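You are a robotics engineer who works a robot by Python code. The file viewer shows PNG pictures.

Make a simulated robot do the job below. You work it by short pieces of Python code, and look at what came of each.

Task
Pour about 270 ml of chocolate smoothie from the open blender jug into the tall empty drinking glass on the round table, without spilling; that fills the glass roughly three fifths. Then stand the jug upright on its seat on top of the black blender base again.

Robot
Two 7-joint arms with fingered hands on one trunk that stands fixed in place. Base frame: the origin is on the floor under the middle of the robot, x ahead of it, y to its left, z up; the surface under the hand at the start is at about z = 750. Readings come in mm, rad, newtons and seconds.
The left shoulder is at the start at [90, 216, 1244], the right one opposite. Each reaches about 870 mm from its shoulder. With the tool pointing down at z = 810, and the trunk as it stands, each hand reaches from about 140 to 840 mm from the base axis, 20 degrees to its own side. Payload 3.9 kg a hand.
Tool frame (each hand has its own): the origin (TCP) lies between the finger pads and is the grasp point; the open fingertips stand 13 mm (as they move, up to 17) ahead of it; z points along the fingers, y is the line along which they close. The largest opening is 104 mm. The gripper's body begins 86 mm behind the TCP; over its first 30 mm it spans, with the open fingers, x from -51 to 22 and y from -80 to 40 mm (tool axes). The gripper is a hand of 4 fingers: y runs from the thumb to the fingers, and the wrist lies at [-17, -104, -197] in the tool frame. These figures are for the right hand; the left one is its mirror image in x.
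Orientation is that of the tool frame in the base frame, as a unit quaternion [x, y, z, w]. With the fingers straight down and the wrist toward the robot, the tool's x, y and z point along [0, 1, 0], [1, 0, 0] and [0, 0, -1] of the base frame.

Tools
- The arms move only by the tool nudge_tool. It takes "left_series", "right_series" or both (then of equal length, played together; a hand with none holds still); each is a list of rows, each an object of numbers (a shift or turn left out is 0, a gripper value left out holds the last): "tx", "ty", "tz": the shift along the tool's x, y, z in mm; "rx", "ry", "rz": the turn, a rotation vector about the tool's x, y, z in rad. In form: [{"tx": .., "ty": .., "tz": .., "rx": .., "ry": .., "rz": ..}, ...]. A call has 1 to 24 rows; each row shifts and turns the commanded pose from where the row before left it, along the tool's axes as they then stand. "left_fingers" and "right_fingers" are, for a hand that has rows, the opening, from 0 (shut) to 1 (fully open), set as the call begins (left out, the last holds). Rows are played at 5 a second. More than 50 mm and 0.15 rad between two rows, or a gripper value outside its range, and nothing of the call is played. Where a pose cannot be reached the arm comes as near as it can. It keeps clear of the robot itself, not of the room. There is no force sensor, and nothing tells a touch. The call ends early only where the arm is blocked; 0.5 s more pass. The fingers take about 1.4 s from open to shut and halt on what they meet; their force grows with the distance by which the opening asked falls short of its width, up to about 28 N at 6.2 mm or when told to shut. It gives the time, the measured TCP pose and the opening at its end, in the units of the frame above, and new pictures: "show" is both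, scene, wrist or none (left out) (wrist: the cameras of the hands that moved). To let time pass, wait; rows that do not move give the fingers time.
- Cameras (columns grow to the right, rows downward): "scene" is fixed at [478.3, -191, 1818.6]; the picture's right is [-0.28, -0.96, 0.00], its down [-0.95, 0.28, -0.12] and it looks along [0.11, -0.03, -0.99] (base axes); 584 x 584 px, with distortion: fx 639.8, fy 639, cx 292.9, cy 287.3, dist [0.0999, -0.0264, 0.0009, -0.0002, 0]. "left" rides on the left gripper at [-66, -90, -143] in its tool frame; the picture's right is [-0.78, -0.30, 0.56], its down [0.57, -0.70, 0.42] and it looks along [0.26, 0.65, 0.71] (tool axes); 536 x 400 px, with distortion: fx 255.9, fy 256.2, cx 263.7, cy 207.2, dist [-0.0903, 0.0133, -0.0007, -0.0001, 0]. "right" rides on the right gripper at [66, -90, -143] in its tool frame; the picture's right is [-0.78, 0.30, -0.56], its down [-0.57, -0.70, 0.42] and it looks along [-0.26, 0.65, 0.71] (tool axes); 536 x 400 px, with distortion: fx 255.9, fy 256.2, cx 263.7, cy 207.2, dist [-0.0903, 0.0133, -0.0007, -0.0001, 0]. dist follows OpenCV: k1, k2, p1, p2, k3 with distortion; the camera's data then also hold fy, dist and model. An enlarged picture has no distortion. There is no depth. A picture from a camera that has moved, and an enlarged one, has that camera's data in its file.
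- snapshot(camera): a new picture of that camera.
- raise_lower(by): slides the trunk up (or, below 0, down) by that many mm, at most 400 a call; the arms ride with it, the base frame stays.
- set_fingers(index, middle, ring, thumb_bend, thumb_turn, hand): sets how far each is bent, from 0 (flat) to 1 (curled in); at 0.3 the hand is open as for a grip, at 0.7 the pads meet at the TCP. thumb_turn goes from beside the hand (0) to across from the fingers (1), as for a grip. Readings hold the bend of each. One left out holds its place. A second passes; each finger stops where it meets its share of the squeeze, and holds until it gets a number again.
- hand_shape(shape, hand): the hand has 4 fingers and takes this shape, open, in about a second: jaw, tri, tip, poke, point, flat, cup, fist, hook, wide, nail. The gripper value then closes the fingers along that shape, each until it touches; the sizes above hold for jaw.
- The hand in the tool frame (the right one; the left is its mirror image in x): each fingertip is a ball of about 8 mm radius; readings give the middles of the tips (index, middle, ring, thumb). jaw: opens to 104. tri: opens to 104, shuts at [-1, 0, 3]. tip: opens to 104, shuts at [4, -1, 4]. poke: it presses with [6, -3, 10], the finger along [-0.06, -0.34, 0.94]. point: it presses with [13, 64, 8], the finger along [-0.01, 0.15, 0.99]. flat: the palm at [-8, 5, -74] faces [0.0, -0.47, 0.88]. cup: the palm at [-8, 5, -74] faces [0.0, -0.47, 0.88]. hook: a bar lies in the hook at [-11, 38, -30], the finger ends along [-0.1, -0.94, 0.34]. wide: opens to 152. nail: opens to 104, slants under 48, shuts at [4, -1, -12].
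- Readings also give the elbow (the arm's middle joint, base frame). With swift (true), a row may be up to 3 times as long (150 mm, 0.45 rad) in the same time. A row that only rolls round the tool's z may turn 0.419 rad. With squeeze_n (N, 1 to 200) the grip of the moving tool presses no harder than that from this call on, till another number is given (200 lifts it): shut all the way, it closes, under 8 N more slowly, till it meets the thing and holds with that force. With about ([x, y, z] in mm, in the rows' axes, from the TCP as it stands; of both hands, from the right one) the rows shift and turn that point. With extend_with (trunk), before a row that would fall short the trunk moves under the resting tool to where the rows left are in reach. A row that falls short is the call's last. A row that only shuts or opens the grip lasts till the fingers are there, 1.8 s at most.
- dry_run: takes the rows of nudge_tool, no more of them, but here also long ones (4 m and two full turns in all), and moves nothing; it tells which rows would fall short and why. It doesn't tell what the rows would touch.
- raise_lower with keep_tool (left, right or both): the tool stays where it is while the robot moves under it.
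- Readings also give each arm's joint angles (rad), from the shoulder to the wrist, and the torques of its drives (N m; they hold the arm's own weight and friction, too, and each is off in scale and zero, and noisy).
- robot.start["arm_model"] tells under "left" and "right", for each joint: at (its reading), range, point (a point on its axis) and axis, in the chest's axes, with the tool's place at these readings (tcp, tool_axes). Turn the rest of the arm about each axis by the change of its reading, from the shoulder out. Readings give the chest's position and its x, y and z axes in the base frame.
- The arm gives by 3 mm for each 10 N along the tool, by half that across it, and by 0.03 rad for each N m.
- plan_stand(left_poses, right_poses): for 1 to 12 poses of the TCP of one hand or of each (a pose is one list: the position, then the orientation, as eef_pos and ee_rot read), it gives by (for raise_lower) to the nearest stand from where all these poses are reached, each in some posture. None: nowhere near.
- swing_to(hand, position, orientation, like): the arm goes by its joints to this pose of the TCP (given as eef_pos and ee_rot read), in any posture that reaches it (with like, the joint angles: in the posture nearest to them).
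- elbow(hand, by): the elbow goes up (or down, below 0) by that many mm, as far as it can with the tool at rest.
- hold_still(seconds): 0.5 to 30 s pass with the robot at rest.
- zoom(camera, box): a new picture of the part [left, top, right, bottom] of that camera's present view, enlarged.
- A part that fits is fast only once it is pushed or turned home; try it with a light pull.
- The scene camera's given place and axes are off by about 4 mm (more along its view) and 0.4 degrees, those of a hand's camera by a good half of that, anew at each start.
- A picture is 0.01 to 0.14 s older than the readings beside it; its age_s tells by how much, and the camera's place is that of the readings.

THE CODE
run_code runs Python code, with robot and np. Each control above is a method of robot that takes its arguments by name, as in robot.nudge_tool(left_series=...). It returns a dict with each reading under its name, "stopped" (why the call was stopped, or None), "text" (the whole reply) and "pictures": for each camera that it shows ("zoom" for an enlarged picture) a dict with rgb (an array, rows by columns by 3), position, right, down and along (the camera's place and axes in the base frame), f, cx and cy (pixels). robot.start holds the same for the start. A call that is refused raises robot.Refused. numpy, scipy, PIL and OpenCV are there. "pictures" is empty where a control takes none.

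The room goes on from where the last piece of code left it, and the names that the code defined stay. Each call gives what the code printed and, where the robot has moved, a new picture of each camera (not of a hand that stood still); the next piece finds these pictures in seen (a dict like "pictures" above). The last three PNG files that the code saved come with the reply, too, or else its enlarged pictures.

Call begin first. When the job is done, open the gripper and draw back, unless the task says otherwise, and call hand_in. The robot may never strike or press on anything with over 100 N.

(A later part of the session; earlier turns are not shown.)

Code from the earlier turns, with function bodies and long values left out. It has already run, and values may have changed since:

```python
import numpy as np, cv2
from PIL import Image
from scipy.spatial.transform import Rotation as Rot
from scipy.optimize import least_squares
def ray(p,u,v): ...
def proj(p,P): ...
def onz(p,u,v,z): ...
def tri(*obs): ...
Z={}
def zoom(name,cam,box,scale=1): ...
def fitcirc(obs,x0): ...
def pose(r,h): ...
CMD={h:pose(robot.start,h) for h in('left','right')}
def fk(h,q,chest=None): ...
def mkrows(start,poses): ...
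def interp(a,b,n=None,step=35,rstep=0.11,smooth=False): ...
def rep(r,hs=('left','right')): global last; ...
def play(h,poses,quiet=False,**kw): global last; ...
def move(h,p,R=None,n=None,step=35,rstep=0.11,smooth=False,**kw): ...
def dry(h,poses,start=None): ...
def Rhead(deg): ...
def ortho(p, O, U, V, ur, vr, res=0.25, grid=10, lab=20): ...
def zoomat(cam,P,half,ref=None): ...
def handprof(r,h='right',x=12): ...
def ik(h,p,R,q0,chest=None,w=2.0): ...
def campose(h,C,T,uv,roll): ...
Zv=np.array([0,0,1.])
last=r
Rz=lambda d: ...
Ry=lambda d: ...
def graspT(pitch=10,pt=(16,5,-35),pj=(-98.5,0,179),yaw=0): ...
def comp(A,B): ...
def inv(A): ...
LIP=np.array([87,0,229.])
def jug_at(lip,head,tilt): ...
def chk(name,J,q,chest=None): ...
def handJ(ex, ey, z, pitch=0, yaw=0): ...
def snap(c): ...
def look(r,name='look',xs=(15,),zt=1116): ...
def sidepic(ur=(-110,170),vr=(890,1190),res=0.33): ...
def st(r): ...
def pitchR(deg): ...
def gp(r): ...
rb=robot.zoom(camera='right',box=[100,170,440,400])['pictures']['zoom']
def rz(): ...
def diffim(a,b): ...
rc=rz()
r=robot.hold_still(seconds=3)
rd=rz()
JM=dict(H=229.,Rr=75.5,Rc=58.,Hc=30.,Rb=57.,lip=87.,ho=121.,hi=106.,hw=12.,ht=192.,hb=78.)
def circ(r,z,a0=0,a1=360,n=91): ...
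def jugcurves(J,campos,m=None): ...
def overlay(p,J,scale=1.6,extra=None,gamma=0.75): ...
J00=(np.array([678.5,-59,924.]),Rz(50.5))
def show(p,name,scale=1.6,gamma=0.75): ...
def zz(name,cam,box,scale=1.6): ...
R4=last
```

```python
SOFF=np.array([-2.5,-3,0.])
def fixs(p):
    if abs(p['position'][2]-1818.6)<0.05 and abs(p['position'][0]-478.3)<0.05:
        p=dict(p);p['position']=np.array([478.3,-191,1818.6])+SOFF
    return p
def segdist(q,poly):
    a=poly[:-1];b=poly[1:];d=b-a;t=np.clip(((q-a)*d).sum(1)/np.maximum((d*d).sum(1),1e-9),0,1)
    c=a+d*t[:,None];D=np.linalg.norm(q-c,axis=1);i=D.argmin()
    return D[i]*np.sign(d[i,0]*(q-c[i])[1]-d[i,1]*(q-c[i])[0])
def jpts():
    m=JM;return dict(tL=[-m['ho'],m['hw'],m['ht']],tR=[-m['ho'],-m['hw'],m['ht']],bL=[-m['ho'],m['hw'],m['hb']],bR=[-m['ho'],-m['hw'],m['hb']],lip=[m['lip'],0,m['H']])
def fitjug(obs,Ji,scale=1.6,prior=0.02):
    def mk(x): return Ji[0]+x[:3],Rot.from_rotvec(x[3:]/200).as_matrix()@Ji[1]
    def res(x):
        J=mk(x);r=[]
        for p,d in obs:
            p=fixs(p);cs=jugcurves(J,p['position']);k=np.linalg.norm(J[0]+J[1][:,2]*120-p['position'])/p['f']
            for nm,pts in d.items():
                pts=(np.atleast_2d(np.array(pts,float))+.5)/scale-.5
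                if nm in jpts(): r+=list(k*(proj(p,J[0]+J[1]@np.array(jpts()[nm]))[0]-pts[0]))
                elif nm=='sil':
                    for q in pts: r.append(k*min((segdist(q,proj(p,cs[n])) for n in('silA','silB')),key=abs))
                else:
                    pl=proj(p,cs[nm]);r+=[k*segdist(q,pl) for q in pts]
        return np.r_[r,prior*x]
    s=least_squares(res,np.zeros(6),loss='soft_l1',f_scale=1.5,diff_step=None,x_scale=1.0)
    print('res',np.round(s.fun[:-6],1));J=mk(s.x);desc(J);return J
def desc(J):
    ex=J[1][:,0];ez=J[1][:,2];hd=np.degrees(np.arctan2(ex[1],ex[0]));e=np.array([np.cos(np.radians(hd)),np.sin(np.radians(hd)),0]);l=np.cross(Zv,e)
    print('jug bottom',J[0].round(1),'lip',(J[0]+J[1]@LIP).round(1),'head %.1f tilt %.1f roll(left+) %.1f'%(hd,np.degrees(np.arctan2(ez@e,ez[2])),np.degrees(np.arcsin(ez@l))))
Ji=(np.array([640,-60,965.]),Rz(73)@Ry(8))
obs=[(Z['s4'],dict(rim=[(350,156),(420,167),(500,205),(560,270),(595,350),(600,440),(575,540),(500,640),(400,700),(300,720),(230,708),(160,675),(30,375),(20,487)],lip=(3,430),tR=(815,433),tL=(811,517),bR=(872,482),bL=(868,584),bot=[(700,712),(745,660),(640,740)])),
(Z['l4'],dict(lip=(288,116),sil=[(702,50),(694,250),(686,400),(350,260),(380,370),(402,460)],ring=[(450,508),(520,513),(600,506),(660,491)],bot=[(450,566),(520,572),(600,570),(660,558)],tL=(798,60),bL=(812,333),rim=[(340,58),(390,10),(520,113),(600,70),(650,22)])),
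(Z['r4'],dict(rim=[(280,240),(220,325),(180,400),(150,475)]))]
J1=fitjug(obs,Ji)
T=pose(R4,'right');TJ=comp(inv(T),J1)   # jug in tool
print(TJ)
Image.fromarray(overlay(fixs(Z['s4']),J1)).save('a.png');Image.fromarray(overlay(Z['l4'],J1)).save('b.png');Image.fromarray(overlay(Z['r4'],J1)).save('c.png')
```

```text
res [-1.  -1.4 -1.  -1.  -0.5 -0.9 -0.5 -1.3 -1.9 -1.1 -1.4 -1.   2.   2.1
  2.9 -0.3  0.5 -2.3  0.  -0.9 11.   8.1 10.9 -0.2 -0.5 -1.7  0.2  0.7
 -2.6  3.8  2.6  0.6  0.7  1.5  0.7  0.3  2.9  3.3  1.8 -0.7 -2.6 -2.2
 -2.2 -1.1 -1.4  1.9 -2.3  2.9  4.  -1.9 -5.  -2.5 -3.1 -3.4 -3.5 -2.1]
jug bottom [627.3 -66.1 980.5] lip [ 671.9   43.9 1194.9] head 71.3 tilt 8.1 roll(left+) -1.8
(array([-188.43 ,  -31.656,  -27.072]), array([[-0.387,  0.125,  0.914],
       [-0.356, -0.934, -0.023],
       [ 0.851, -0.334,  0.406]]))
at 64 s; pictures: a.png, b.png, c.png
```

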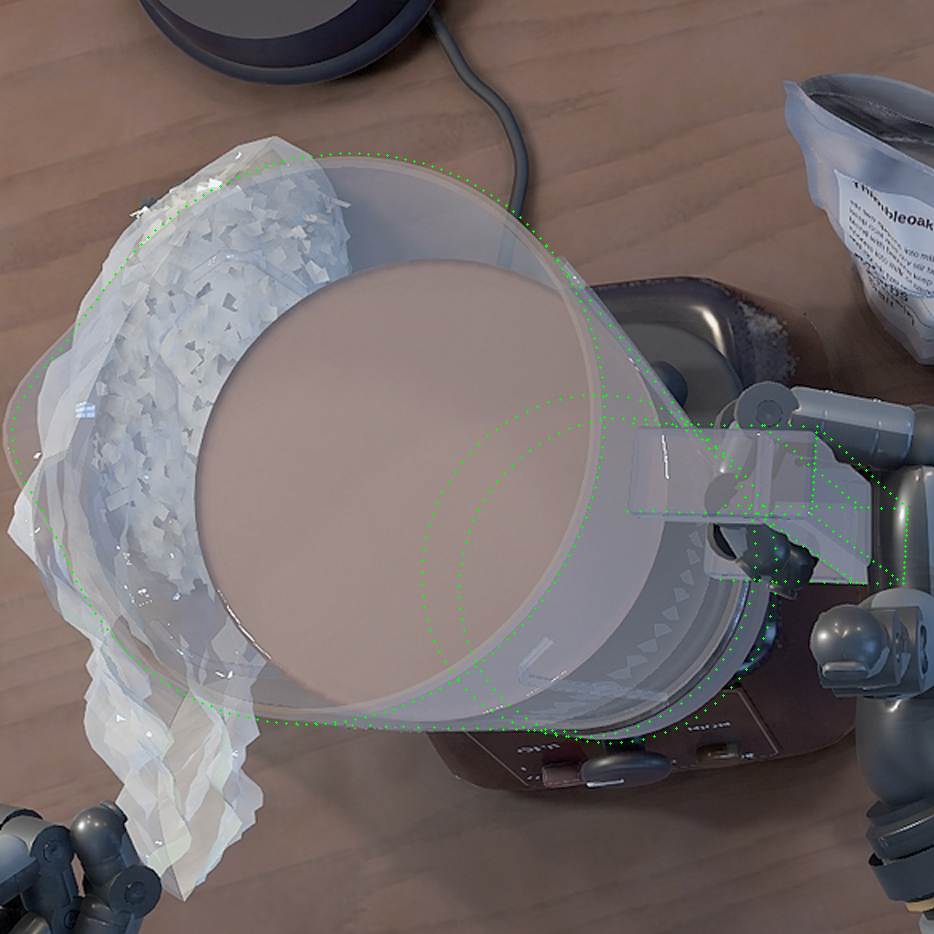

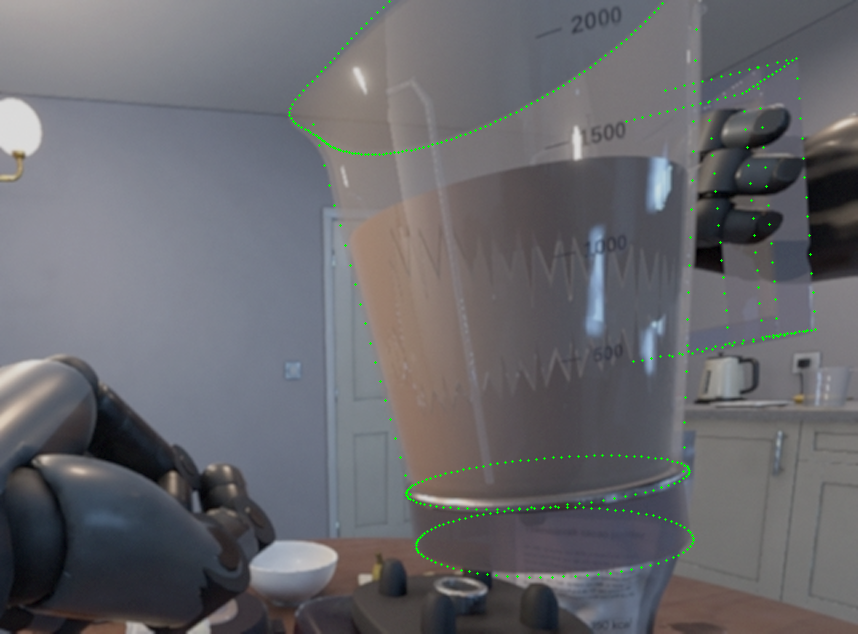

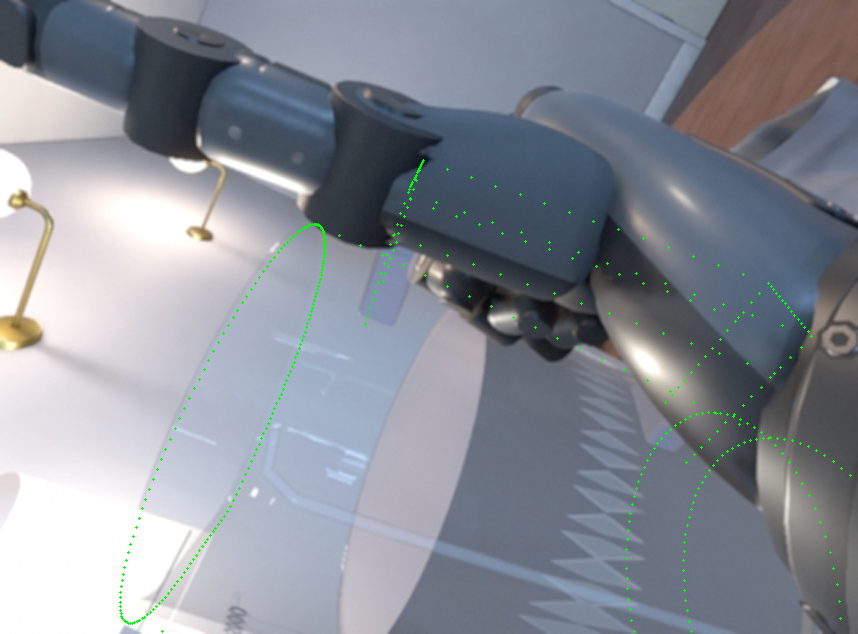

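```python
del obs[0][1]['bR'],obs[0][1]['bL']
J1=fitjug(obs,J1);TJ=comp(inv(pose(R4,'right')),J1);TG=inv(TJ)
# volume against tilt
g=np.arange(-88,88.1,1.0);X,Y,ZZ=np.meshgrid(g,g,np.arange(36.5,229,1.0),indexing='ij')
A=np.arctan2(Y,X);Ri=54.5+(ZZ-36)*18.5/193+12*np.exp(-(A/0.26)**2)*np.clip((ZZ-205)/24,0,1)**2
M=np.hypot(X,Y)<Ri;VX,VZ=X[M],ZZ[M];del X,Y,ZZ,A,Ri
print('upright vol at 156.4',(VZ<156.4).sum()/1000)
def vol(th,lip=85):
    t=np.radians(th);return ((-(VX-lip)*np.sin(t)+(VZ-229)*np.cos(t))<0).sum()/1000
print([(th,round(vol(th))) for th in range(36,56,1)])
q=last['right_joint angles']
def jugc(c,head,tilt=0): return np.array(c,float),Rz(head)@Ry(tilt)
for c,hd in(((630,-66,1000),71),((595,-140,1000),66),((575,-260,1000),60),((560,-400,1000),58),((520,-520,1000),58)):
    q=chk(str(c),jugc(c,hd),q)
for head in(50,58,70):
    qq=q;e=np.array([np.cos(np.radians(head)),np.sin(np.radians(head)),0])
    for tilt,zz_ in((15,1080),(30,990),(40,932),(52,915)):
        qq=chk(f'h{head} t{tilt}',jug_at(np.array([586,-437,zz_])-14*e,head,tilt),qq)
```

```text
res [-1.  -1.5 -1.  -1.1 -0.6 -0.9 -0.5 -1.3 -1.9 -1.1 -1.3 -0.9  2.2  2.5
  3.2 -0.6  0.6 -2.   0.1 -0.7 -0.7 -2.   0.3  0.8 -1.9  3.7  2.3  0.1
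  0.5  1.2  0.2  0.1  2.7  3.   1.6 -0.7 -2.7 -2.3 -2.5 -0.7 -1.8  2.6
 -2.6  2.3  3.4 -1.9 -5.  -2.5 -3.  -3.5 -3.7 -2.4]
jug bottom [627.4 -66.8 980.4] lip [ 672.2   43.7 1194.4] head 71.2 tilt 8.3 roll(left+) -1.7
upright vol at 156.4 1372.648
[(36, 1554), (37, 1523), (38, 1492), (39, 1460), (40, 1427), (41, 1394), (42, 1360), (43, 1325), (44, 1290), (45, 1253), (46, 1216), (47, 1178), (48, 1138), (49, 1098), (50, 1056), (51, 1014), (52, 969), (53, 924), (54, 877), (55, 828)]
(630, -66, 1000) [ 625. -129. 1182.] [ 0.07 -0.02 -0.23  2.   -0.32 -0.19  2.15] 0.0 0.38 [[122.0, -210.0, 936.0], [432.0, -193.0, 1090.0]]
(595, -140, 1000) [ 584. -202. 1182.] [-0.08  0.07 -0.15  2.16 -0.29 -0.2   2.18] 0.0 0.35 [[78.0, -241.0, 933.0], [387.0, -250.0, 1090.0]]
(575, -260, 1000) [ 558. -320. 1182.] [-0.19  0.26  0.07  2.2  -0.15 -0.15  2.28] 0.0 0.31 [[45.0, -300.0, 944.0], [356.0, -347.0, 1090.0]]
(560, -400, 1000) [ 541. -460. 1182.] [-0.28  0.57  0.31  2.02  0.06  0.05  2.45] 0.0 0.49 [[19.0, -386.0, 987.0], [339.0, -480.0, 1090.0]]
(520, -520, 1000) [ 501. -580. 1182.] [-0.41  0.81  0.45  1.76  0.19  0.34  2.62] 0.0 0.39 [[-8.0, -440.0, 1045.0], [299.0, -600.0, 1090.0]]
h50 t15 [ 489. -576. 1073.] [-0.44  0.66  0.39  1.71  0.03  0.32  2.37] 0.0 0.63 [[-25.0, -405.0, 1016.0], [274.0, -583.0, 1016.0]]
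h50 t30 [ 491. -573. 1024.] [-0.48  0.72  0.34  1.66 -0.06  0.3   2.28] 0.0 0.67 [[-32.0, -417.0, 1031.0], [269.0, -588.0, 1005.0]]
h50 t40 [ 497. -567.  991.] [-0.49  0.76  0.3   1.64 -0.13  0.25  2.22] 0.0 0.66 [[-32.0, -423.0, 1037.0], [274.0, -582.0, 1000.0]]
h50 t52 [ 507. -555. 1003.] [-0.57  0.91  0.28  1.74 -0.18  0.08  2.24] 0.0 0.59 [[-38.0, -450.0, 1074.0], [287.0, -566.0, 1043.0]]
h58 t15 [ 509. -588. 1073.] [-0.39  0.84  0.3   1.51  0.1   0.51  2.45] 0.0 0.55 [[1.0, -444.0, 1046.0], [297.0, -625.0, 1016.0]]
h58 t30 [ 511. -585. 1024.] [-0.4   0.9   0.24  1.45 -0.    0.5   2.34] 0.0 0.66 [[-0.0, -452.0, 1057.0], [293.0, -630.0, 1005.0]]
h58 t40 [ 516. -578.  991.] [-0.41  0.92  0.2   1.44 -0.07  0.45  2.27] 0.0 0.73 [[0.0, -455.0, 1060.0], [297.0, -624.0, 1000.0]]
h58 t52 [ 524. -565. 1003.] [-0.48  1.03  0.21  1.56 -0.15  0.29  2.28] 0.0 0.67 [[-8.0, -472.0, 1092.0], [308.0, -607.0, 1043.0]]
h70 t15 [ 542. -601. 1073.] [-0.15  1.04  0.07  1.14  0.1   0.83  2.6 ] 0.0 0.4 [[68.0, -475.0, 1076.0], [342.0, -681.0, 1016.0]]
h70 t30 [ 544. -598. 1024.] [-0.13  1.06 -0.    1.06  0.    0.84  2.45] 0.0 0.55 [[73.0, -478.0, 1080.0], [340.0, -687.0, 1005.0]]
h70 t40 [ 546. -590.  991.] [-0.14  1.07 -0.03  1.06 -0.07  0.79  2.35] 0.0 0.65 [[72.0, -478.0, 1081.0], [343.0, -680.0, 1000.0]]
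h70 t52 [ 552. -575. 1003.] [-0.23  1.15  0.02  1.22 -0.17  0.63  2.34] 0.0 0.67 [[55.0, -489.0, 1105.0], [350.0, -661.0, 1043.0]]
at 64 s; pictures: none, as the robot has not moved
```

```python
from scipy.interpolate import CubicSpline
from scipy.spatial.transform import Slerp
def jpath(Js,n=24):
    P=np.array([j[0] for j in Js]);Rs=Rot.from_matrix([j[1] for j in Js])
    d=np.r_[0,np.cumsum(np.linalg.norm(np.diff(P,axis=0),axis=1)+150*(Rs[1:]*Rs[:-1].inv()).magnitude())];d/=d[-1]
    s=np.arange(1,n+1)/n;s=s*s*(3-2*s);s=np.clip(s,0,1)
    cs=CubicSpline(d,P,bc_type='natural');sl=Slerp(d,Rs)
    return [(cs(k),sl(k).as_matrix()) for k in s]
def Jcmd(): return comp(CMD['right'],TJ)
def jplay(Js,check=True,**kw):
    path=[comp(j,TG) for j in Js]
    if check:
        d=robot.dry_run(right_series=mkrows(CMD['right'],path[:24]))
        if 'every row is in reach' not in d['text']: print(d['text']);return None
    return play('right',path,quiet=True,**kw)
ra=rz()
r=jplay(jpath([Jcmd(),jugc((612,-95,997),70,6),jugc((585,-170,1002),67,5),jugc((572,-250,1002),64,5)]));st(r)
rb=rz();Image.fromarray(diffim(ra,rb)).save('rr.png')
```

```text
right t 70.3 pos [ 567.2 -297.8 1188.8] dpos [ 1.2 -0.9 -0.3] drot [ 0.07  0.55 -0.1 ] q [-0.159, 0.382, 0.04, 2.238, -0.012, -0.232, 2.189] w 86.8 bend [0.96, 1.0, 1.0, 0.35, 0.1]
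  tips [[7.6, -17.0, -49.4], [-11.2, -16.7, -59.0], [-30.1, -11.4, -61.7]] tq [17.83, 5.48, 7.58, 16.76, -0.56, 4.16, 1.17] chest [3.3, -1.6, 1222.8]
at 70 s; pictures: scene, right, rr.png
```

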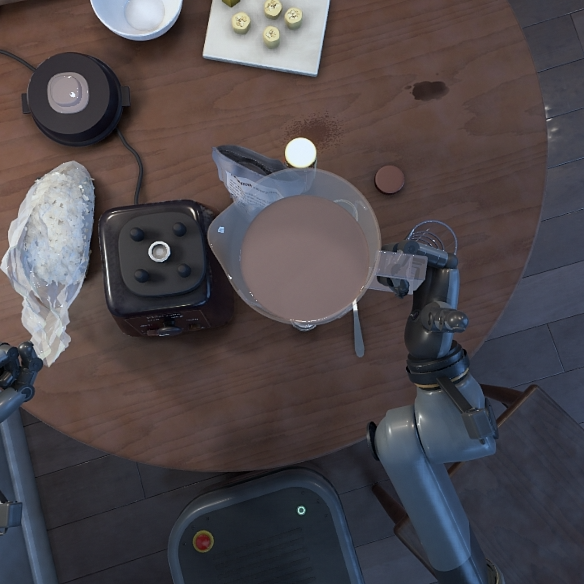

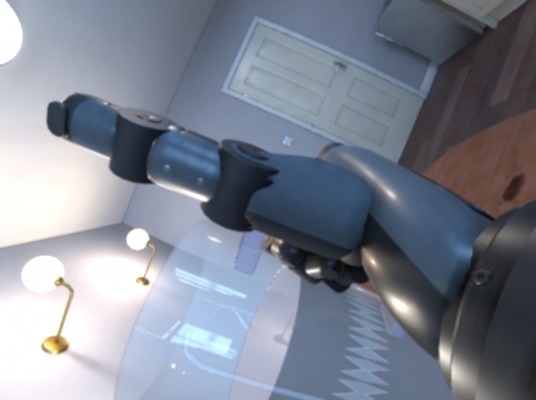

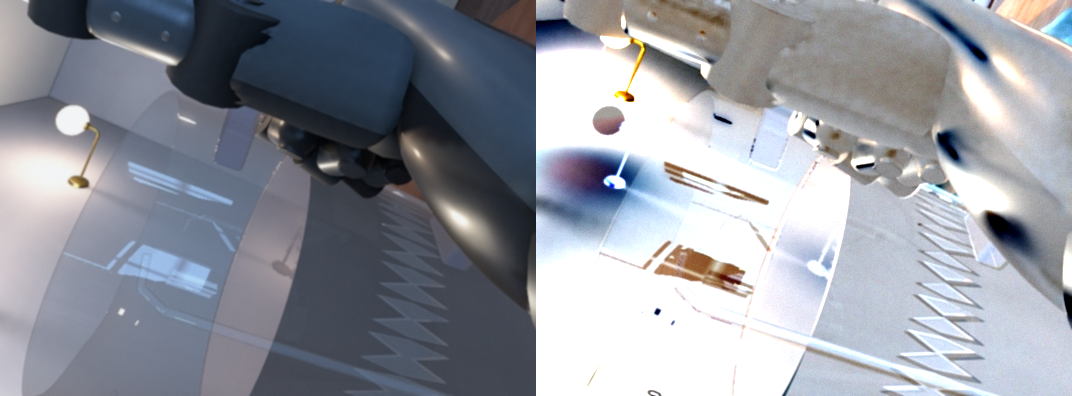

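```python
zz('s_seat','scene',[100,195,220,315]);zz('l_seat3','left',[320,235,460,340])
ra=rz()
r=jplay(jpath([Jcmd(),jugc((556,-400,1000),64,6),jugc((520,-545,985),65,8)]));st(r)
rb=rz();Image.fromarray(diffim(ra,rb)).save('rr.png')
```

```text
right t 76.0 pos [ 520.  -582.6 1175.5] dpos [1.  0.5 1.4] drot [ 0.2   0.2  -0.15] q [-0.466, 1.1, 0.339, 1.621, 0.398, 0.499, 2.524] w 86.8 bend [0.96, 1.0, 1.0, 0.35, 0.1]
  tips [[7.6, -17.0, -49.4], [-11.2, -16.7, -59.0], [-30.1, -11.4, -61.7]] tq [14.49, 24.31, 19.28, 7.35, 1.46, 3.06, 1.18] chest [1.9, -3.0, 1222.9]
at 76 s; pictures: scene, right, s_seat.png, l_seat3.png, rr.png
```

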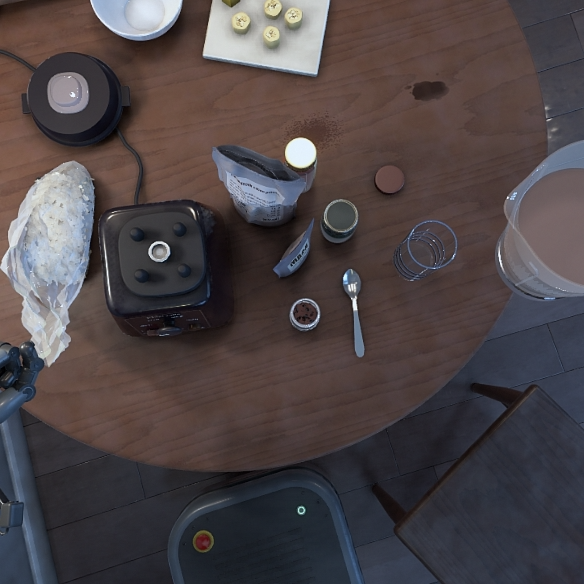

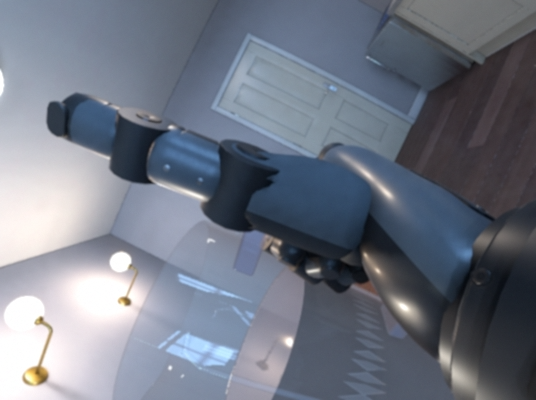

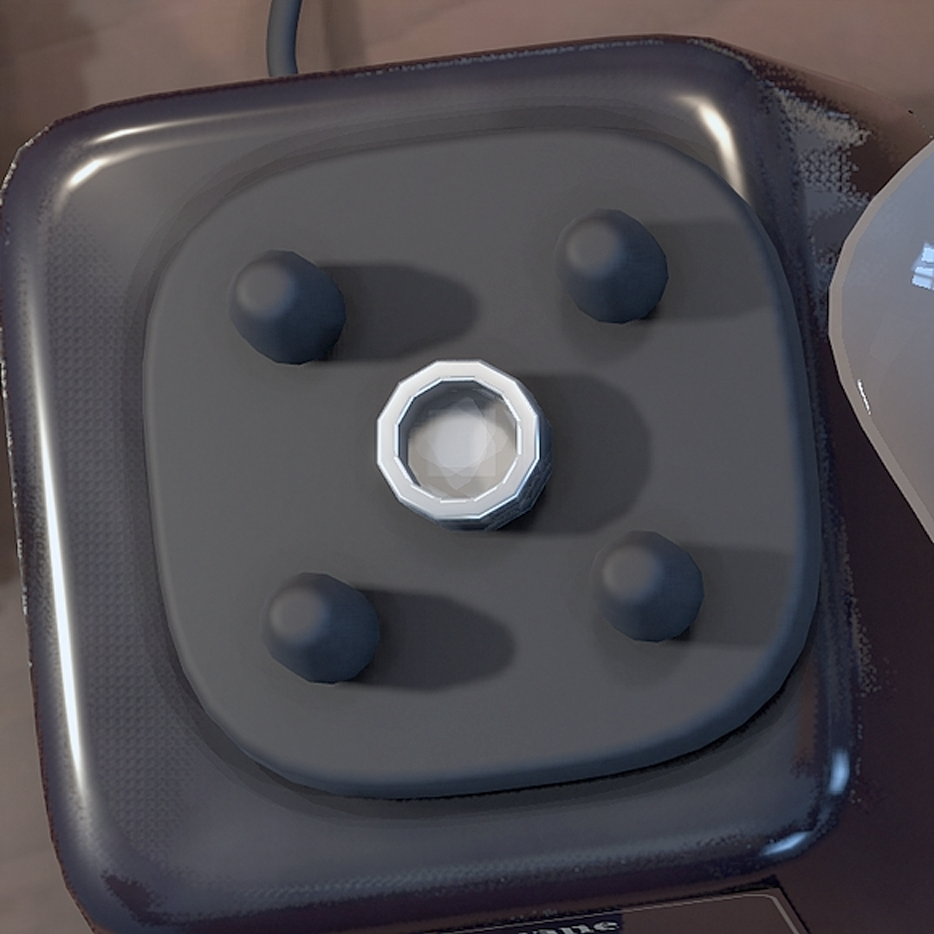

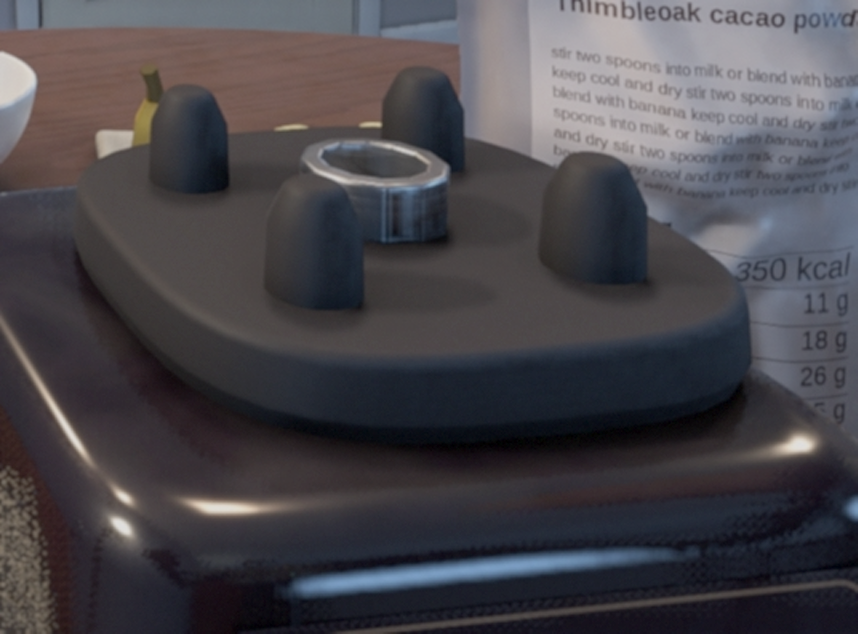

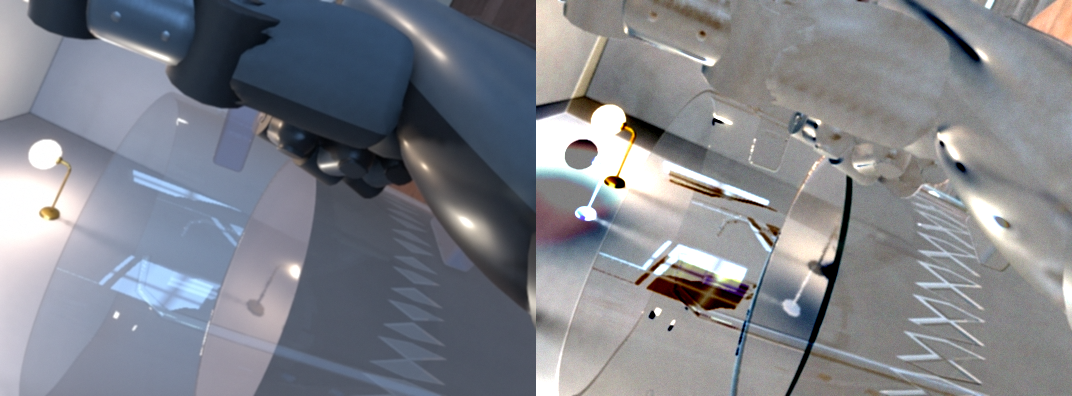

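```python
def tri16(*obs): return tri(*[(fixs(p),(u+.5)/1.6-.5,(v+.5)/1.6-.5) for p,u,v in obs])
print('coupling',tri16((Z['s_seat'],458,439),(Z['l_seat3'],376,160)))
PEG=[tri16((Z['s_seat'],*a),(Z['l_seat3'],*b)) for a,b in(((270,290),(188,88)),((597,247),(422,70)),((305,612),(312,178)),((634,569),(594,156)))]
print(PEG,np.mean([p[0] for p in PEG],0))
for C in([330,-280,930],[350,-260,930]):
  for roll in range(-60,61,20):
    p,R=campose('left',C,[586,-437,865],(350,215),roll)
    q,e,m=ik('left',p,R,last['left_joint angles'])
    print(roll,p.round(),'ang',np.degrees(Rot.from_matrix(R@CMD['left'][1].T).magnitude()).round(),q.round(2),round(e,1),round(m,2),fk('left',q)[2][[3,5]].round().tolist())
print(last['right_elbow'])
```

```text
coupling (array([675.842, -60.451, 938.977]), [1.0, 1.0])
[(array([709.617, -36.293, 948.097]), [0.3, 0.3]), (array([700.607, -94.136, 947.937]), [0.5, 0.5]), (array([652.214, -27.301, 948.115]), [0.0, 0.0]), (array([642.955, -85.171, 947.918]), [0.5, 0.5])] [676.348 -60.725 948.017]
-60 [ 462. -358.  831.] ang 60.0 [ 0.73 -0.37 -1.77  0.61 -0.78 -0.99 -2.51] 7.9 0.03 [[221.0, 72.0, 1017.0], [276.0, -230.0, 862.0]]
-40 [ 474. -340.  836.] ang 40.0 [ 0.4  -0.37 -1.11  0.64 -1.62 -0.75 -2.94] 0.3 0.03 [[174.0, 83.0, 986.0], [292.0, -214.0, 865.0]]
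-20 [ 486. -325.  847.] ang 20.0 [ 0.16 -0.37 -0.65  0.85 -2.48 -0.43 -2.97] 26.1 0.03 [[132.0, 96.0, 966.0], [316.0, -175.0, 862.0]]
0 [ 496. -316.  864.] ang 2.0 [ 0.16 -0.35 -0.56  1.   -2.83 -0.25 -2.97] 43.6 0.03 [[134.0, 105.0, 963.0], [344.0, -157.0, 879.0]]
20 [ 504. -312.  885.] ang 20.0 [ 0.34 -0.16 -0.67  1.12 -2.83 -0.06 -2.97] 80.3 0.03 [[186.0, 150.0, 963.0], [388.0, -126.0, 910.0]]
40 [ 508. -315.  907.] ang 40.0 [ 0.59 -0.   -0.8   1.23 -2.83  0.19 -2.97] 105.5 0.03 [[251.0, 181.0, 992.0], [422.0, -119.0, 972.0]]
60 [ 507. -325.  927.] ang 60.0 [ 2.04 -0.37 -2.1   1.22 -2.83  1.09 -1.07] 0.4 0.03 [[284.0, -4.0, 1271.0], [333.0, -199.0, 989.0]]
-60 [ 474. -350.  831.] ang 59.0 [ 0.47 -0.37 -1.18  0.57 -1.54 -0.68 -2.55] 0.4 0.03 [[186.0, 81.0, 992.0], [300.0, -212.0, 857.0]]
-40 [ 488. -333.  835.] ang 39.0 [ 0.28 -0.37 -0.8   0.72 -2.07 -0.48 -2.85] 0.2 0.03 [[157.0, 91.0, 976.0], [318.0, -191.0, 865.0]]
-20 [ 501. -320.  847.] ang 20.0 [ 0.18 -0.37 -0.59  0.89 -2.53 -0.29 -2.97] 7.2 0.03 [[138.0, 97.0, 968.0], [338.0, -168.0, 876.0]]
0 [ 512. -311.  864.] ang 6.0 [ 0.2  -0.32 -0.55  1.03 -2.83 -0.14 -2.97] 20.8 0.03 [[146.0, 111.0, 963.0], [362.0, -150.0, 894.0]]
20 [ 520. -308.  884.] ang 22.0 [ 0.4  -0.14 -0.67  1.12 -2.83 -0.02 -2.97] 52.5 0.03 [[199.0, 152.0, 968.0], [400.0, -126.0, 920.0]]
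40 [ 523. -312.  906.] ang 41.0 [ 0.63  0.   -0.81  1.2  -2.83  0.16 -2.97] 76.1 0.03 [[260.0, 179.0, 999.0], [429.0, -122.0, 971.0]]
60 [ 522. -321.  926.] ang 61.0 [ 0.91  0.08 -0.98  1.25 -2.83  0.37 -2.97] 88.1 0.03 [[317.0, 180.0, 1055.0], [436.0, -144.0, 1030.0]]
[-2.4, -486.6, 1111.2]
at 76 s; pictures: none, as the robot has not moved
```

```python
SEAT=np.array([676.2,-60.6,924.])
qf=np.array(last['left_joint angles'])+[0,0,0,0,np.pi,0,np.pi];qf[5]*=-1
for C in([350,-230,930],[380,-200,930],[400,-220,925]):
  for roll in (-30,0,30):
    p,R=campose('left',C,[586,-437,865],(350,215),roll)
    q,e,m=ik('left',p,R,[0.5,0,-0.8,1.0,0.3,0,0.5])
    print(C,roll,p.round(),q.round(2),round(e,1),round(m,2),fk('left',q)[2][[3,5]].round().tolist())
```

```text
[350, -230, 930] -30 [ 490. -308.  842.] [ 0.35 -0.12 -0.98  1.3   2.08  0.48 -0.71] 0.2 0.28 [[181.0, 154.0, 960.0], [334.0, -150.0, 871.0]]
[350, -230, 930] 0 [ 508. -294.  866.] [ 0.64  0.06 -1.17  1.4   2.3   0.63 -1.07] 0.1 0.46 [[256.0, 191.0, 994.0], [358.0, -133.0, 905.0]]
[350, -230, 930] 30 [ 518. -292.  897.] [ 0.56  0.01 -1.16  1.16 -1.29 -0.45  1.95] 0.2 0.41 [[235.0, 180.0, 982.0], [370.0, -133.0, 948.0]]
[380, -200, 930] -30 [ 508. -296.  842.] [ 0.09 -0.37 -0.68  1.16  0.43 -0.    0.45] 15.0 0.03 [[115.0, 97.0, 963.0], [381.0, -107.0, 862.0]]
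[380, -200, 930] 0 [ 528. -284.  866.] [ 0.13 -0.37 -0.68  1.19  0.05 -0.04  0.35] 0.0 0.03 [[124.0, 97.0, 965.0], [401.0, -105.0, 905.0]]
[380, -200, 930] 30 [ 538. -284.  897.] [ 0.23 -0.28 -0.77  1.25 -0.17 -0.1   0.21] 0.0 0.12 [[149.0, 117.0, 961.0], [413.0, -107.0, 948.0]]
[400, -220, 925] -30 [ 527. -316.  837.] [ 0.62 -0.08 -1.06  1.11  2.13  0.37 -0.47] 0.2 0.32 [[245.0, 153.0, 994.0], [395.0, -139.0, 866.0]]
[400, -220, 925] 0 [ 548. -305.  860.] [ 0.28 -0.37 -0.66  1.06  0.29 -0.01  0.21] 9.3 0.03 [[160.0, 94.0, 975.0], [426.0, -117.0, 896.0]]
[400, -220, 925] 30 [ 558. -305.  892.] [ 0.33 -0.36 -0.71  1.08 -0.12 -0.05  0.16] 0.0 0.04 [[169.0, 95.0, 978.0], [434.0, -127.0, 943.0]]
at 76 s; pictures: none, as the robot has not moved
```

```python
LV1=CMD['left']
PV=campose('left',[355,-225,955],[586,-437,865],(345,225),0);print(PV[0])
W1=(np.array([490,90,1050.]),LV1[1]);W2=(np.array([470,-120,1030.]),PV[1]);W3=(PV[0]+[-10,20,70],PV[1])
d=dry('left',[W1,W2,W3,PV])
q=np.array([0.2,0.9,-0.4,2.0,0.3,-0.2,1.3])
for W in (W1,W2,W3,PV):
    q,e,m=ik('left',*W,q);print(q.round(2),round(e,1),round(m,2),fk('left',q)[2][[3,5]].round().tolist())
```

```text
[ 508.885 -293.34   884.704]
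left hand would fall short: row 3, 4 (row 3: the arm would meet the robot's body; short by 67.0 mm and 0.0 rad; another posture of the arm reaches the last pose; with extend_with the robot looks for a place from which the rows are in reach)
left fingertips at the last pose, as now bent (base frame): [[480.0, -257.0, 920.0], [488.0, -244.0, 908.0], [493.0, -227.0, 900.0], [504.0, -295.0, 918.0]]
[-0.25  0.68 -0.44  2.41 -0.14 -0.38  1.21] 0.0 0.1 [[25.0, 391.0, 993.0], [315.0, 224.0, 1084.0]]
[ 0.07  0.29 -0.88  2.16 -0.3  -0.61  1.11] 0.0 0.35 [[112.0, 279.0, 941.0], [328.0, 45.0, 1077.0]]
[ 0.04 -0.29 -0.85  1.47 -0.7  -0.31  1.13] 0.1 0.12 [[101.0, 117.0, 953.0], [357.0, -108.0, 1002.0]]
[ 0.37 -0.09 -0.97  1.13 -1.45 -0.32  2.35] 0.2 0.31 [[189.0, 163.0, 961.0], [366.0, -128.0, 932.0]]
at 76 s; pictures: scene
```

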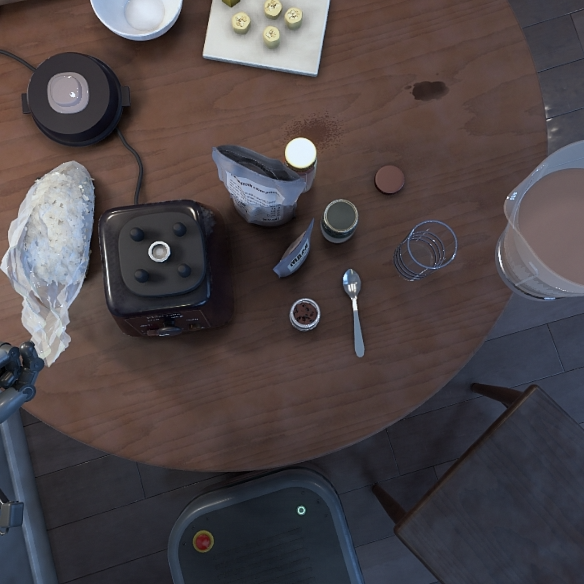

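```python
W1=(np.array([520,100,1080.]),LV1[1])
d=dry('left',interp(CMD['left'],W1))
if 'every row is in reach' in d['text']:
    r=move('left',*W1,smooth=True)
    qf=np.array(r['left_joint angles'])+[0,0,0,0,np.pi,0,np.pi];qf[5]*=-1
    Wb=(np.array([510,40,1090.]),LV1[1])
    q,e,m=ik('left',*Wb,qf);print(q,e,m)
    r=robot.swing_to(hand='left',position=Wb[0].tolist(),orientation=Rot.from_matrix(Wb[1]).as_quat().tolist(),like=q.tolist())
    CMD['left']=Wb;rep(r);print(r['chest position'])
    d=dry('left',[W2,W3,PV])
```

```text
every row is in reach
left fingertips at the last pose, as now bent (base frame): [[484.0, 131.0, 1113.0], [489.0, 145.0, 1101.0], [491.0, 163.0, 1092.0], [515.0, 99.0, 1113.0]]
left t 78.1 pos [ 518.9  101.5 1080.1] dpos [-1.1  1.5  0.1] drot [ 0.35  0.38 -0.19] q [-0.042, 1.0, -0.089, 2.285, -2.496, 0.368, -2.155] w 0.2 bend [1.0, 1.0, 1.0, 0.86, 0.84]
[-0.067  0.453 -0.522  2.419 -0.074 -0.641  1.019] 0.039448985416274736 0.0939090703132126
left t 82.5 pos [ 510.    40.7 1090.1] dpos [0.  0.7 0.1] drot [ 0.27  0.04 -0.09] q [0.063, 0.796, -0.616, 2.379, -0.326, -0.578, 1.569] w 0.2 bend [1.0, 1.0, 1.0, 0.86, 0.84]
right t 82.5 pos [ 517.9 -583.3 1176.1] dpos [-1.1 -0.2  2. ] drot [ 0.2   0.2  -0.15] q [-0.468, 1.101, 0.342, 1.621, 0.398, 0.497, 2.525] w 86.8 bend [0.96, 1.0, 1.0, 0.35, 0.1]
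[3.5, -2.2, 1223.2]
every row is in reach
left fingertips at the last pose, as now bent (base frame): [[482.0, -257.0, 920.0], [490.0, -244.0, 908.0], [494.0, -227.0, 899.0], [506.0, -295.0, 918.0]]
at 83 s; pictures: scene, left
```

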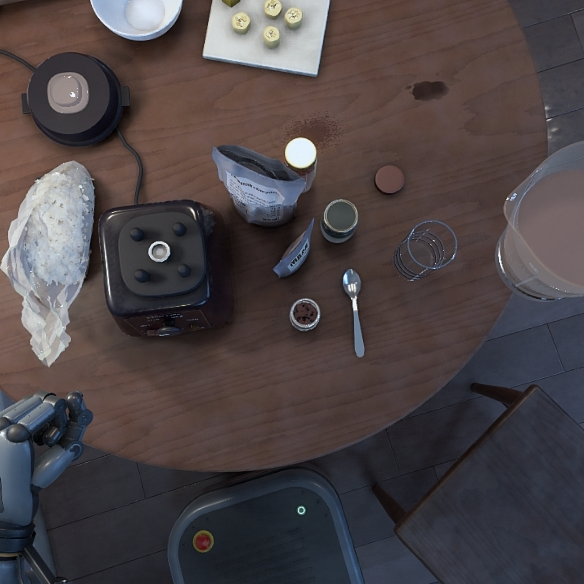

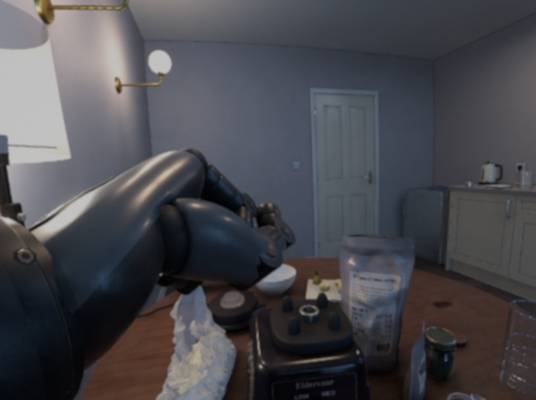

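```python
path=interp(CMD['left'],W2,step=25)+interp(W2,W3,step=25)
d=dry('left',path)
if 'every row is in reach' in d['text']:
    r=play('left',path);rep(r,('right',));print(r['left_elbow'],r['chest position'])
```

```text
every row is in reach
left fingertips at the last pose, as now bent (base frame): [[472.0, -238.0, 990.0], [479.0, -225.0, 978.0], [484.0, -207.0, 969.0], [496.0, -276.0, 987.0]]
left t 86.0 pos [ 498.5 -274.8  955. ] dpos [-0.4 -1.5  0.3] drot [ 0.21  0.18 -0.04] q [0.318, -0.037, -1.021, 1.471, -0.86, -0.461, 1.712] w 0.2 bend [1.0, 1.0, 1.0, 0.86, 0.84]
right t 86.0 pos [ 519.4 -584.4 1174.4] dpos [ 0.4 -1.3  0.3] drot [ 0.34  0.35 -0.3 ] q [-0.468, 1.101, 0.342, 1.623, 0.398, 0.497, 2.525] w 86.8 bend [0.96, 1.0, 1.0, 0.35, 0.1]
[174.3, 183.1, 951.4] [3.3, -4.7, 1221.4]
at 86 s; pictures: scene, left
```

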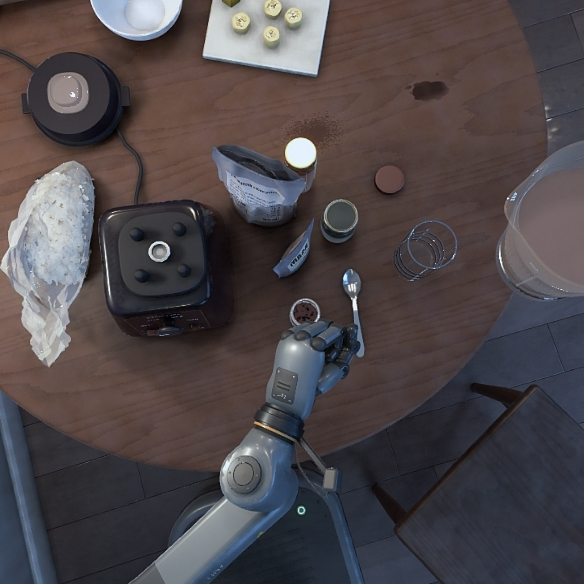

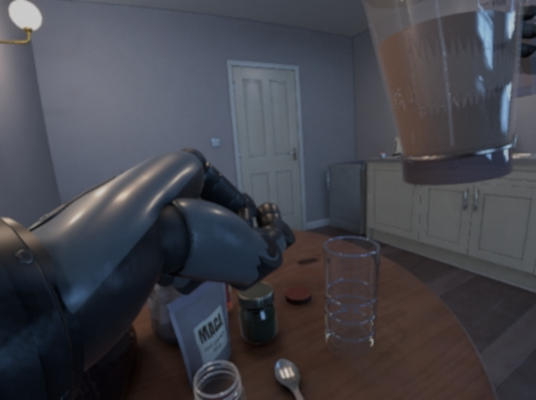

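```python
box=np.array([[x,y,z] for x in(-29,51) for y in(-52,42) for z in(-129,-10)])
print('lowest',(box@PV[1].T+PV[0])[:,2].min())
d=dry('left',interp(CMD['left'],PV,step=12))
if 'every row is in reach' in d['text']:
    r=move('left',*PV,step=12);rep(r,('right',))
    r=robot.hold_still(seconds=1);rep(r)
    Z['l5']=snap('left')
    u,v=proj(Z['l5'],[586,-437,820])[0]
    zz('l_glass','left',[u-100,v-75,u+100,v+75],1.8)
    zz('s_glass2','scene',[380,200,480,300])
```

```text
lowest 832.1885829583838
every row is in reach
left fingertips at the last pose, as now bent (base frame): [[482.0, -258.0, 920.0], [490.0, -245.0, 908.0], [494.0, -227.0, 899.0], [506.0, -296.0, 918.0]]
left t 88.4 pos [ 510.2 -294.8  885.7] dpos [ 1.3 -1.5  1. ] drot [ 0.21  0.18 -0.04] q [0.468, -0.03, -1.093, 1.145, -1.297, -0.408, 2.36] w 0.2 bend [1.0, 1.0, 1.0, 0.86, 0.84]
right t 88.4 pos [ 519.1 -583.1 1174.8] dpos [ 0.1 -0.   0.7] drot [ 0.2   0.2  -0.15] q [-0.468, 1.101, 0.342, 1.623, 0.398, 0.497, 2.525] w 86.8 bend [0.96, 1.0, 1.0, 0.35, 0.1]
left t 89.4 pos [ 510.1 -294.8  885.7] dpos [ 1.2 -1.5  1. ] drot [ 0.21  0.18 -0.04] q [0.466, -0.03, -1.093, 1.145, -1.297, -0.408, 2.36] w 0.2 bend [1.0, 1.0, 1.0, 0.86, 0.84]
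right t 89.4 pos [ 519.  -583.1 1174.8] dpos [-0.  -0.   0.7] drot [ 0.2   0.2  -0.15] q [-0.468, 1.101, 0.342, 1.623, 0.398, 0.497, 2.525] w 86.8 bend [0.96, 1.0, 1.0, 0.35, 0.1]
at 89 s; pictures: scene, left, l_glass.png, s_glass2.png
```

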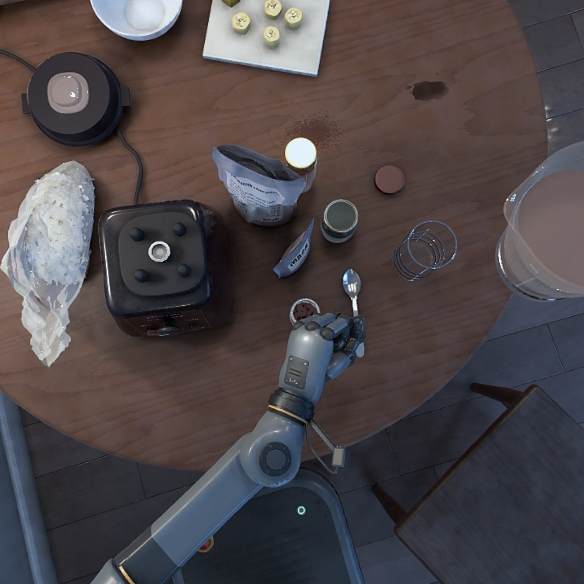

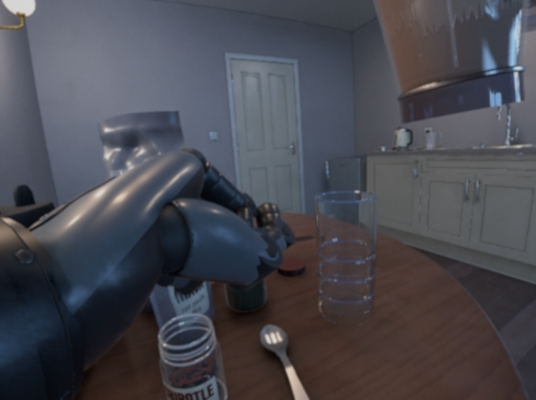

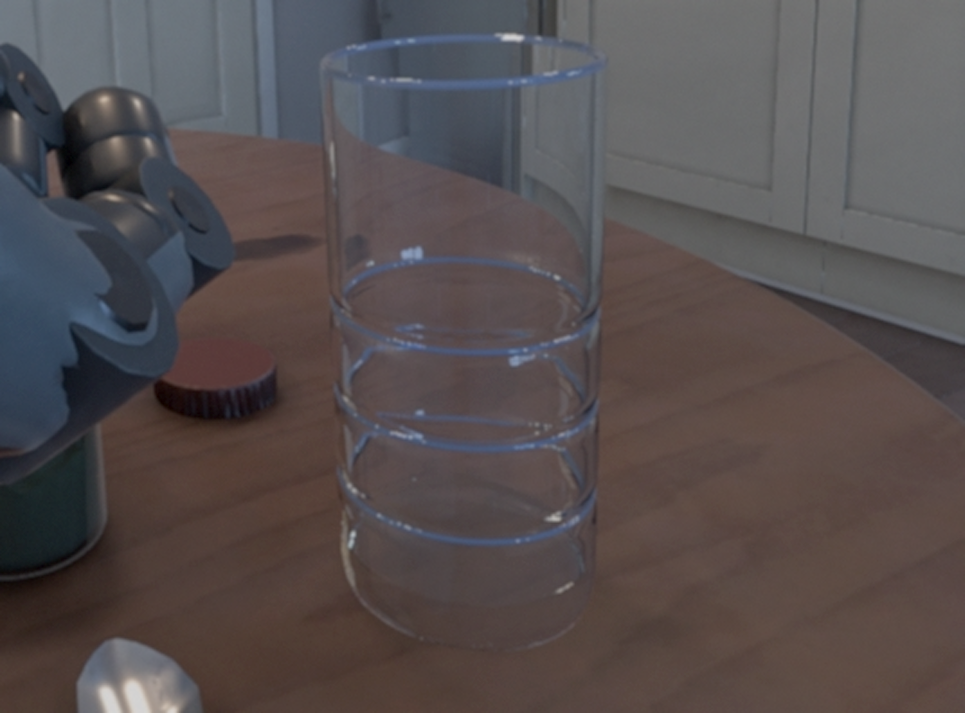

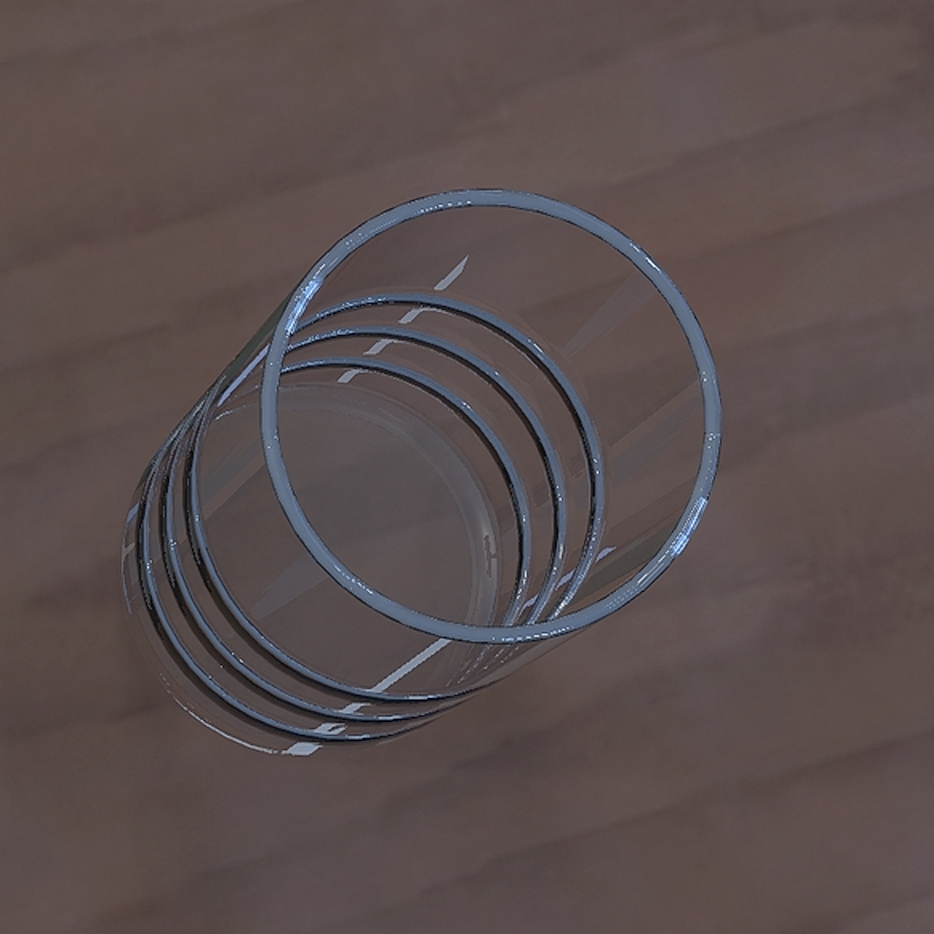

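```python
def fitc(obs,x0,fixxy=None):
    def mk(x): return np.r_[fixxy,x] if fixxy is not None else x
    def res(x):
        x=mk(x);r=[]
        for p,pts,s in obs:
            p=fixs(p);pl=proj(p,circ(x[3],x[2],n=181)+[x[0],x[1],0]);k=np.linalg.norm(x[:3]-p['position'])/p['f']
            r+=[k*segdist((np.array(q)+.5)/s-.5,pl) for q in pts]
        return r
    s=least_squares(res,x0 if fixxy is None else x0[2:]);print(mk(s.x).round(1),np.round(s.fun,1));return mk(s.x)
sg,lg=Z['s_glass2'],Z['l_glass']
rim=fitc([(sg,[(490,197),(712,415),(490,634),(269,415),(340,255),(650,262),(640,578),(330,565)],1.6),(lg,[(470,38),(400,42),(560,43),(604,62),(560,78),(470,86),(380,82),(325,64)],1.8)],np.array([585,-438,890,35.]))
r1=fitc([(sg,[(400,300),(598,480),(560,380),(195,520),(260,650),(400,698)],1.6),(lg,[(470,352),(380,340),(560,342),(470,260),(400,263),(540,270)],1.8)],np.array([585,-438,825,35.]))
r2=fitc([(sg,[(380,331),(560,510),(166,530),(230,665),(380,718)],1.6),(lg,[(470,447),(380,431),(560,438)],1.8)],np.array([585,-438,800,35.]))
r3=fitc([(sg,[(350,363),(525,530),(143,560),(210,690),(350,740)],1.6),(lg,[(480,542),(390,523),(560,528)],1.8)],np.array([585,-438,775,35.]))
bt=fitc([(sg,[(126,600),(165,685),(225,737),(290,754)],1.6),(lg,[(490,648),(410,637),(560,633),(360,600)],1.8)],np.array([585,-438,750,33.]),rim[:2])
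GC=np.array([rim[0],rim[1],0]);cd=GC-lg['position'];cd[2]=0;cd/=np.linalg.norm(cd);GU=np.cross(cd,Zv)
Image.fromarray(ortho(lg,GC,GU,Zv,(-60,60),(735,910),0.2)).save('a.png')
```

```text
[ 583.6 -436.1  901.6   34.6] [-0.1 -0.3 -0.1  0.  -0.4  0.4 -0.6  0.3  0.2  0.2  0.1  0.5  0.2  0.1
 -0.2  0.2]
[ 582.4 -434.1  834.8   34. ] [-0.3 -0.1  0.4 -0.2  0.5 -0.4 -0.3  0.4  0.  -0.1 -0.2  0.3]
[ 582.6 -433.8  808.9   33.7] [-0.1 -0.1  0.1  0.  -0.2 -0.7  0.2  0.5]
[ 582.3 -433.7  783.1   33.5] [-0.1  0.   0.2 -0.2  0.1 -0.1  0.   0.1]
[ 583.6 -436.1  750.9   34.2] [-0.1  0.   0.5 -0.2 -0.5  1.2 -0.8  0.1]
at 89 s; pictures: a.png
```

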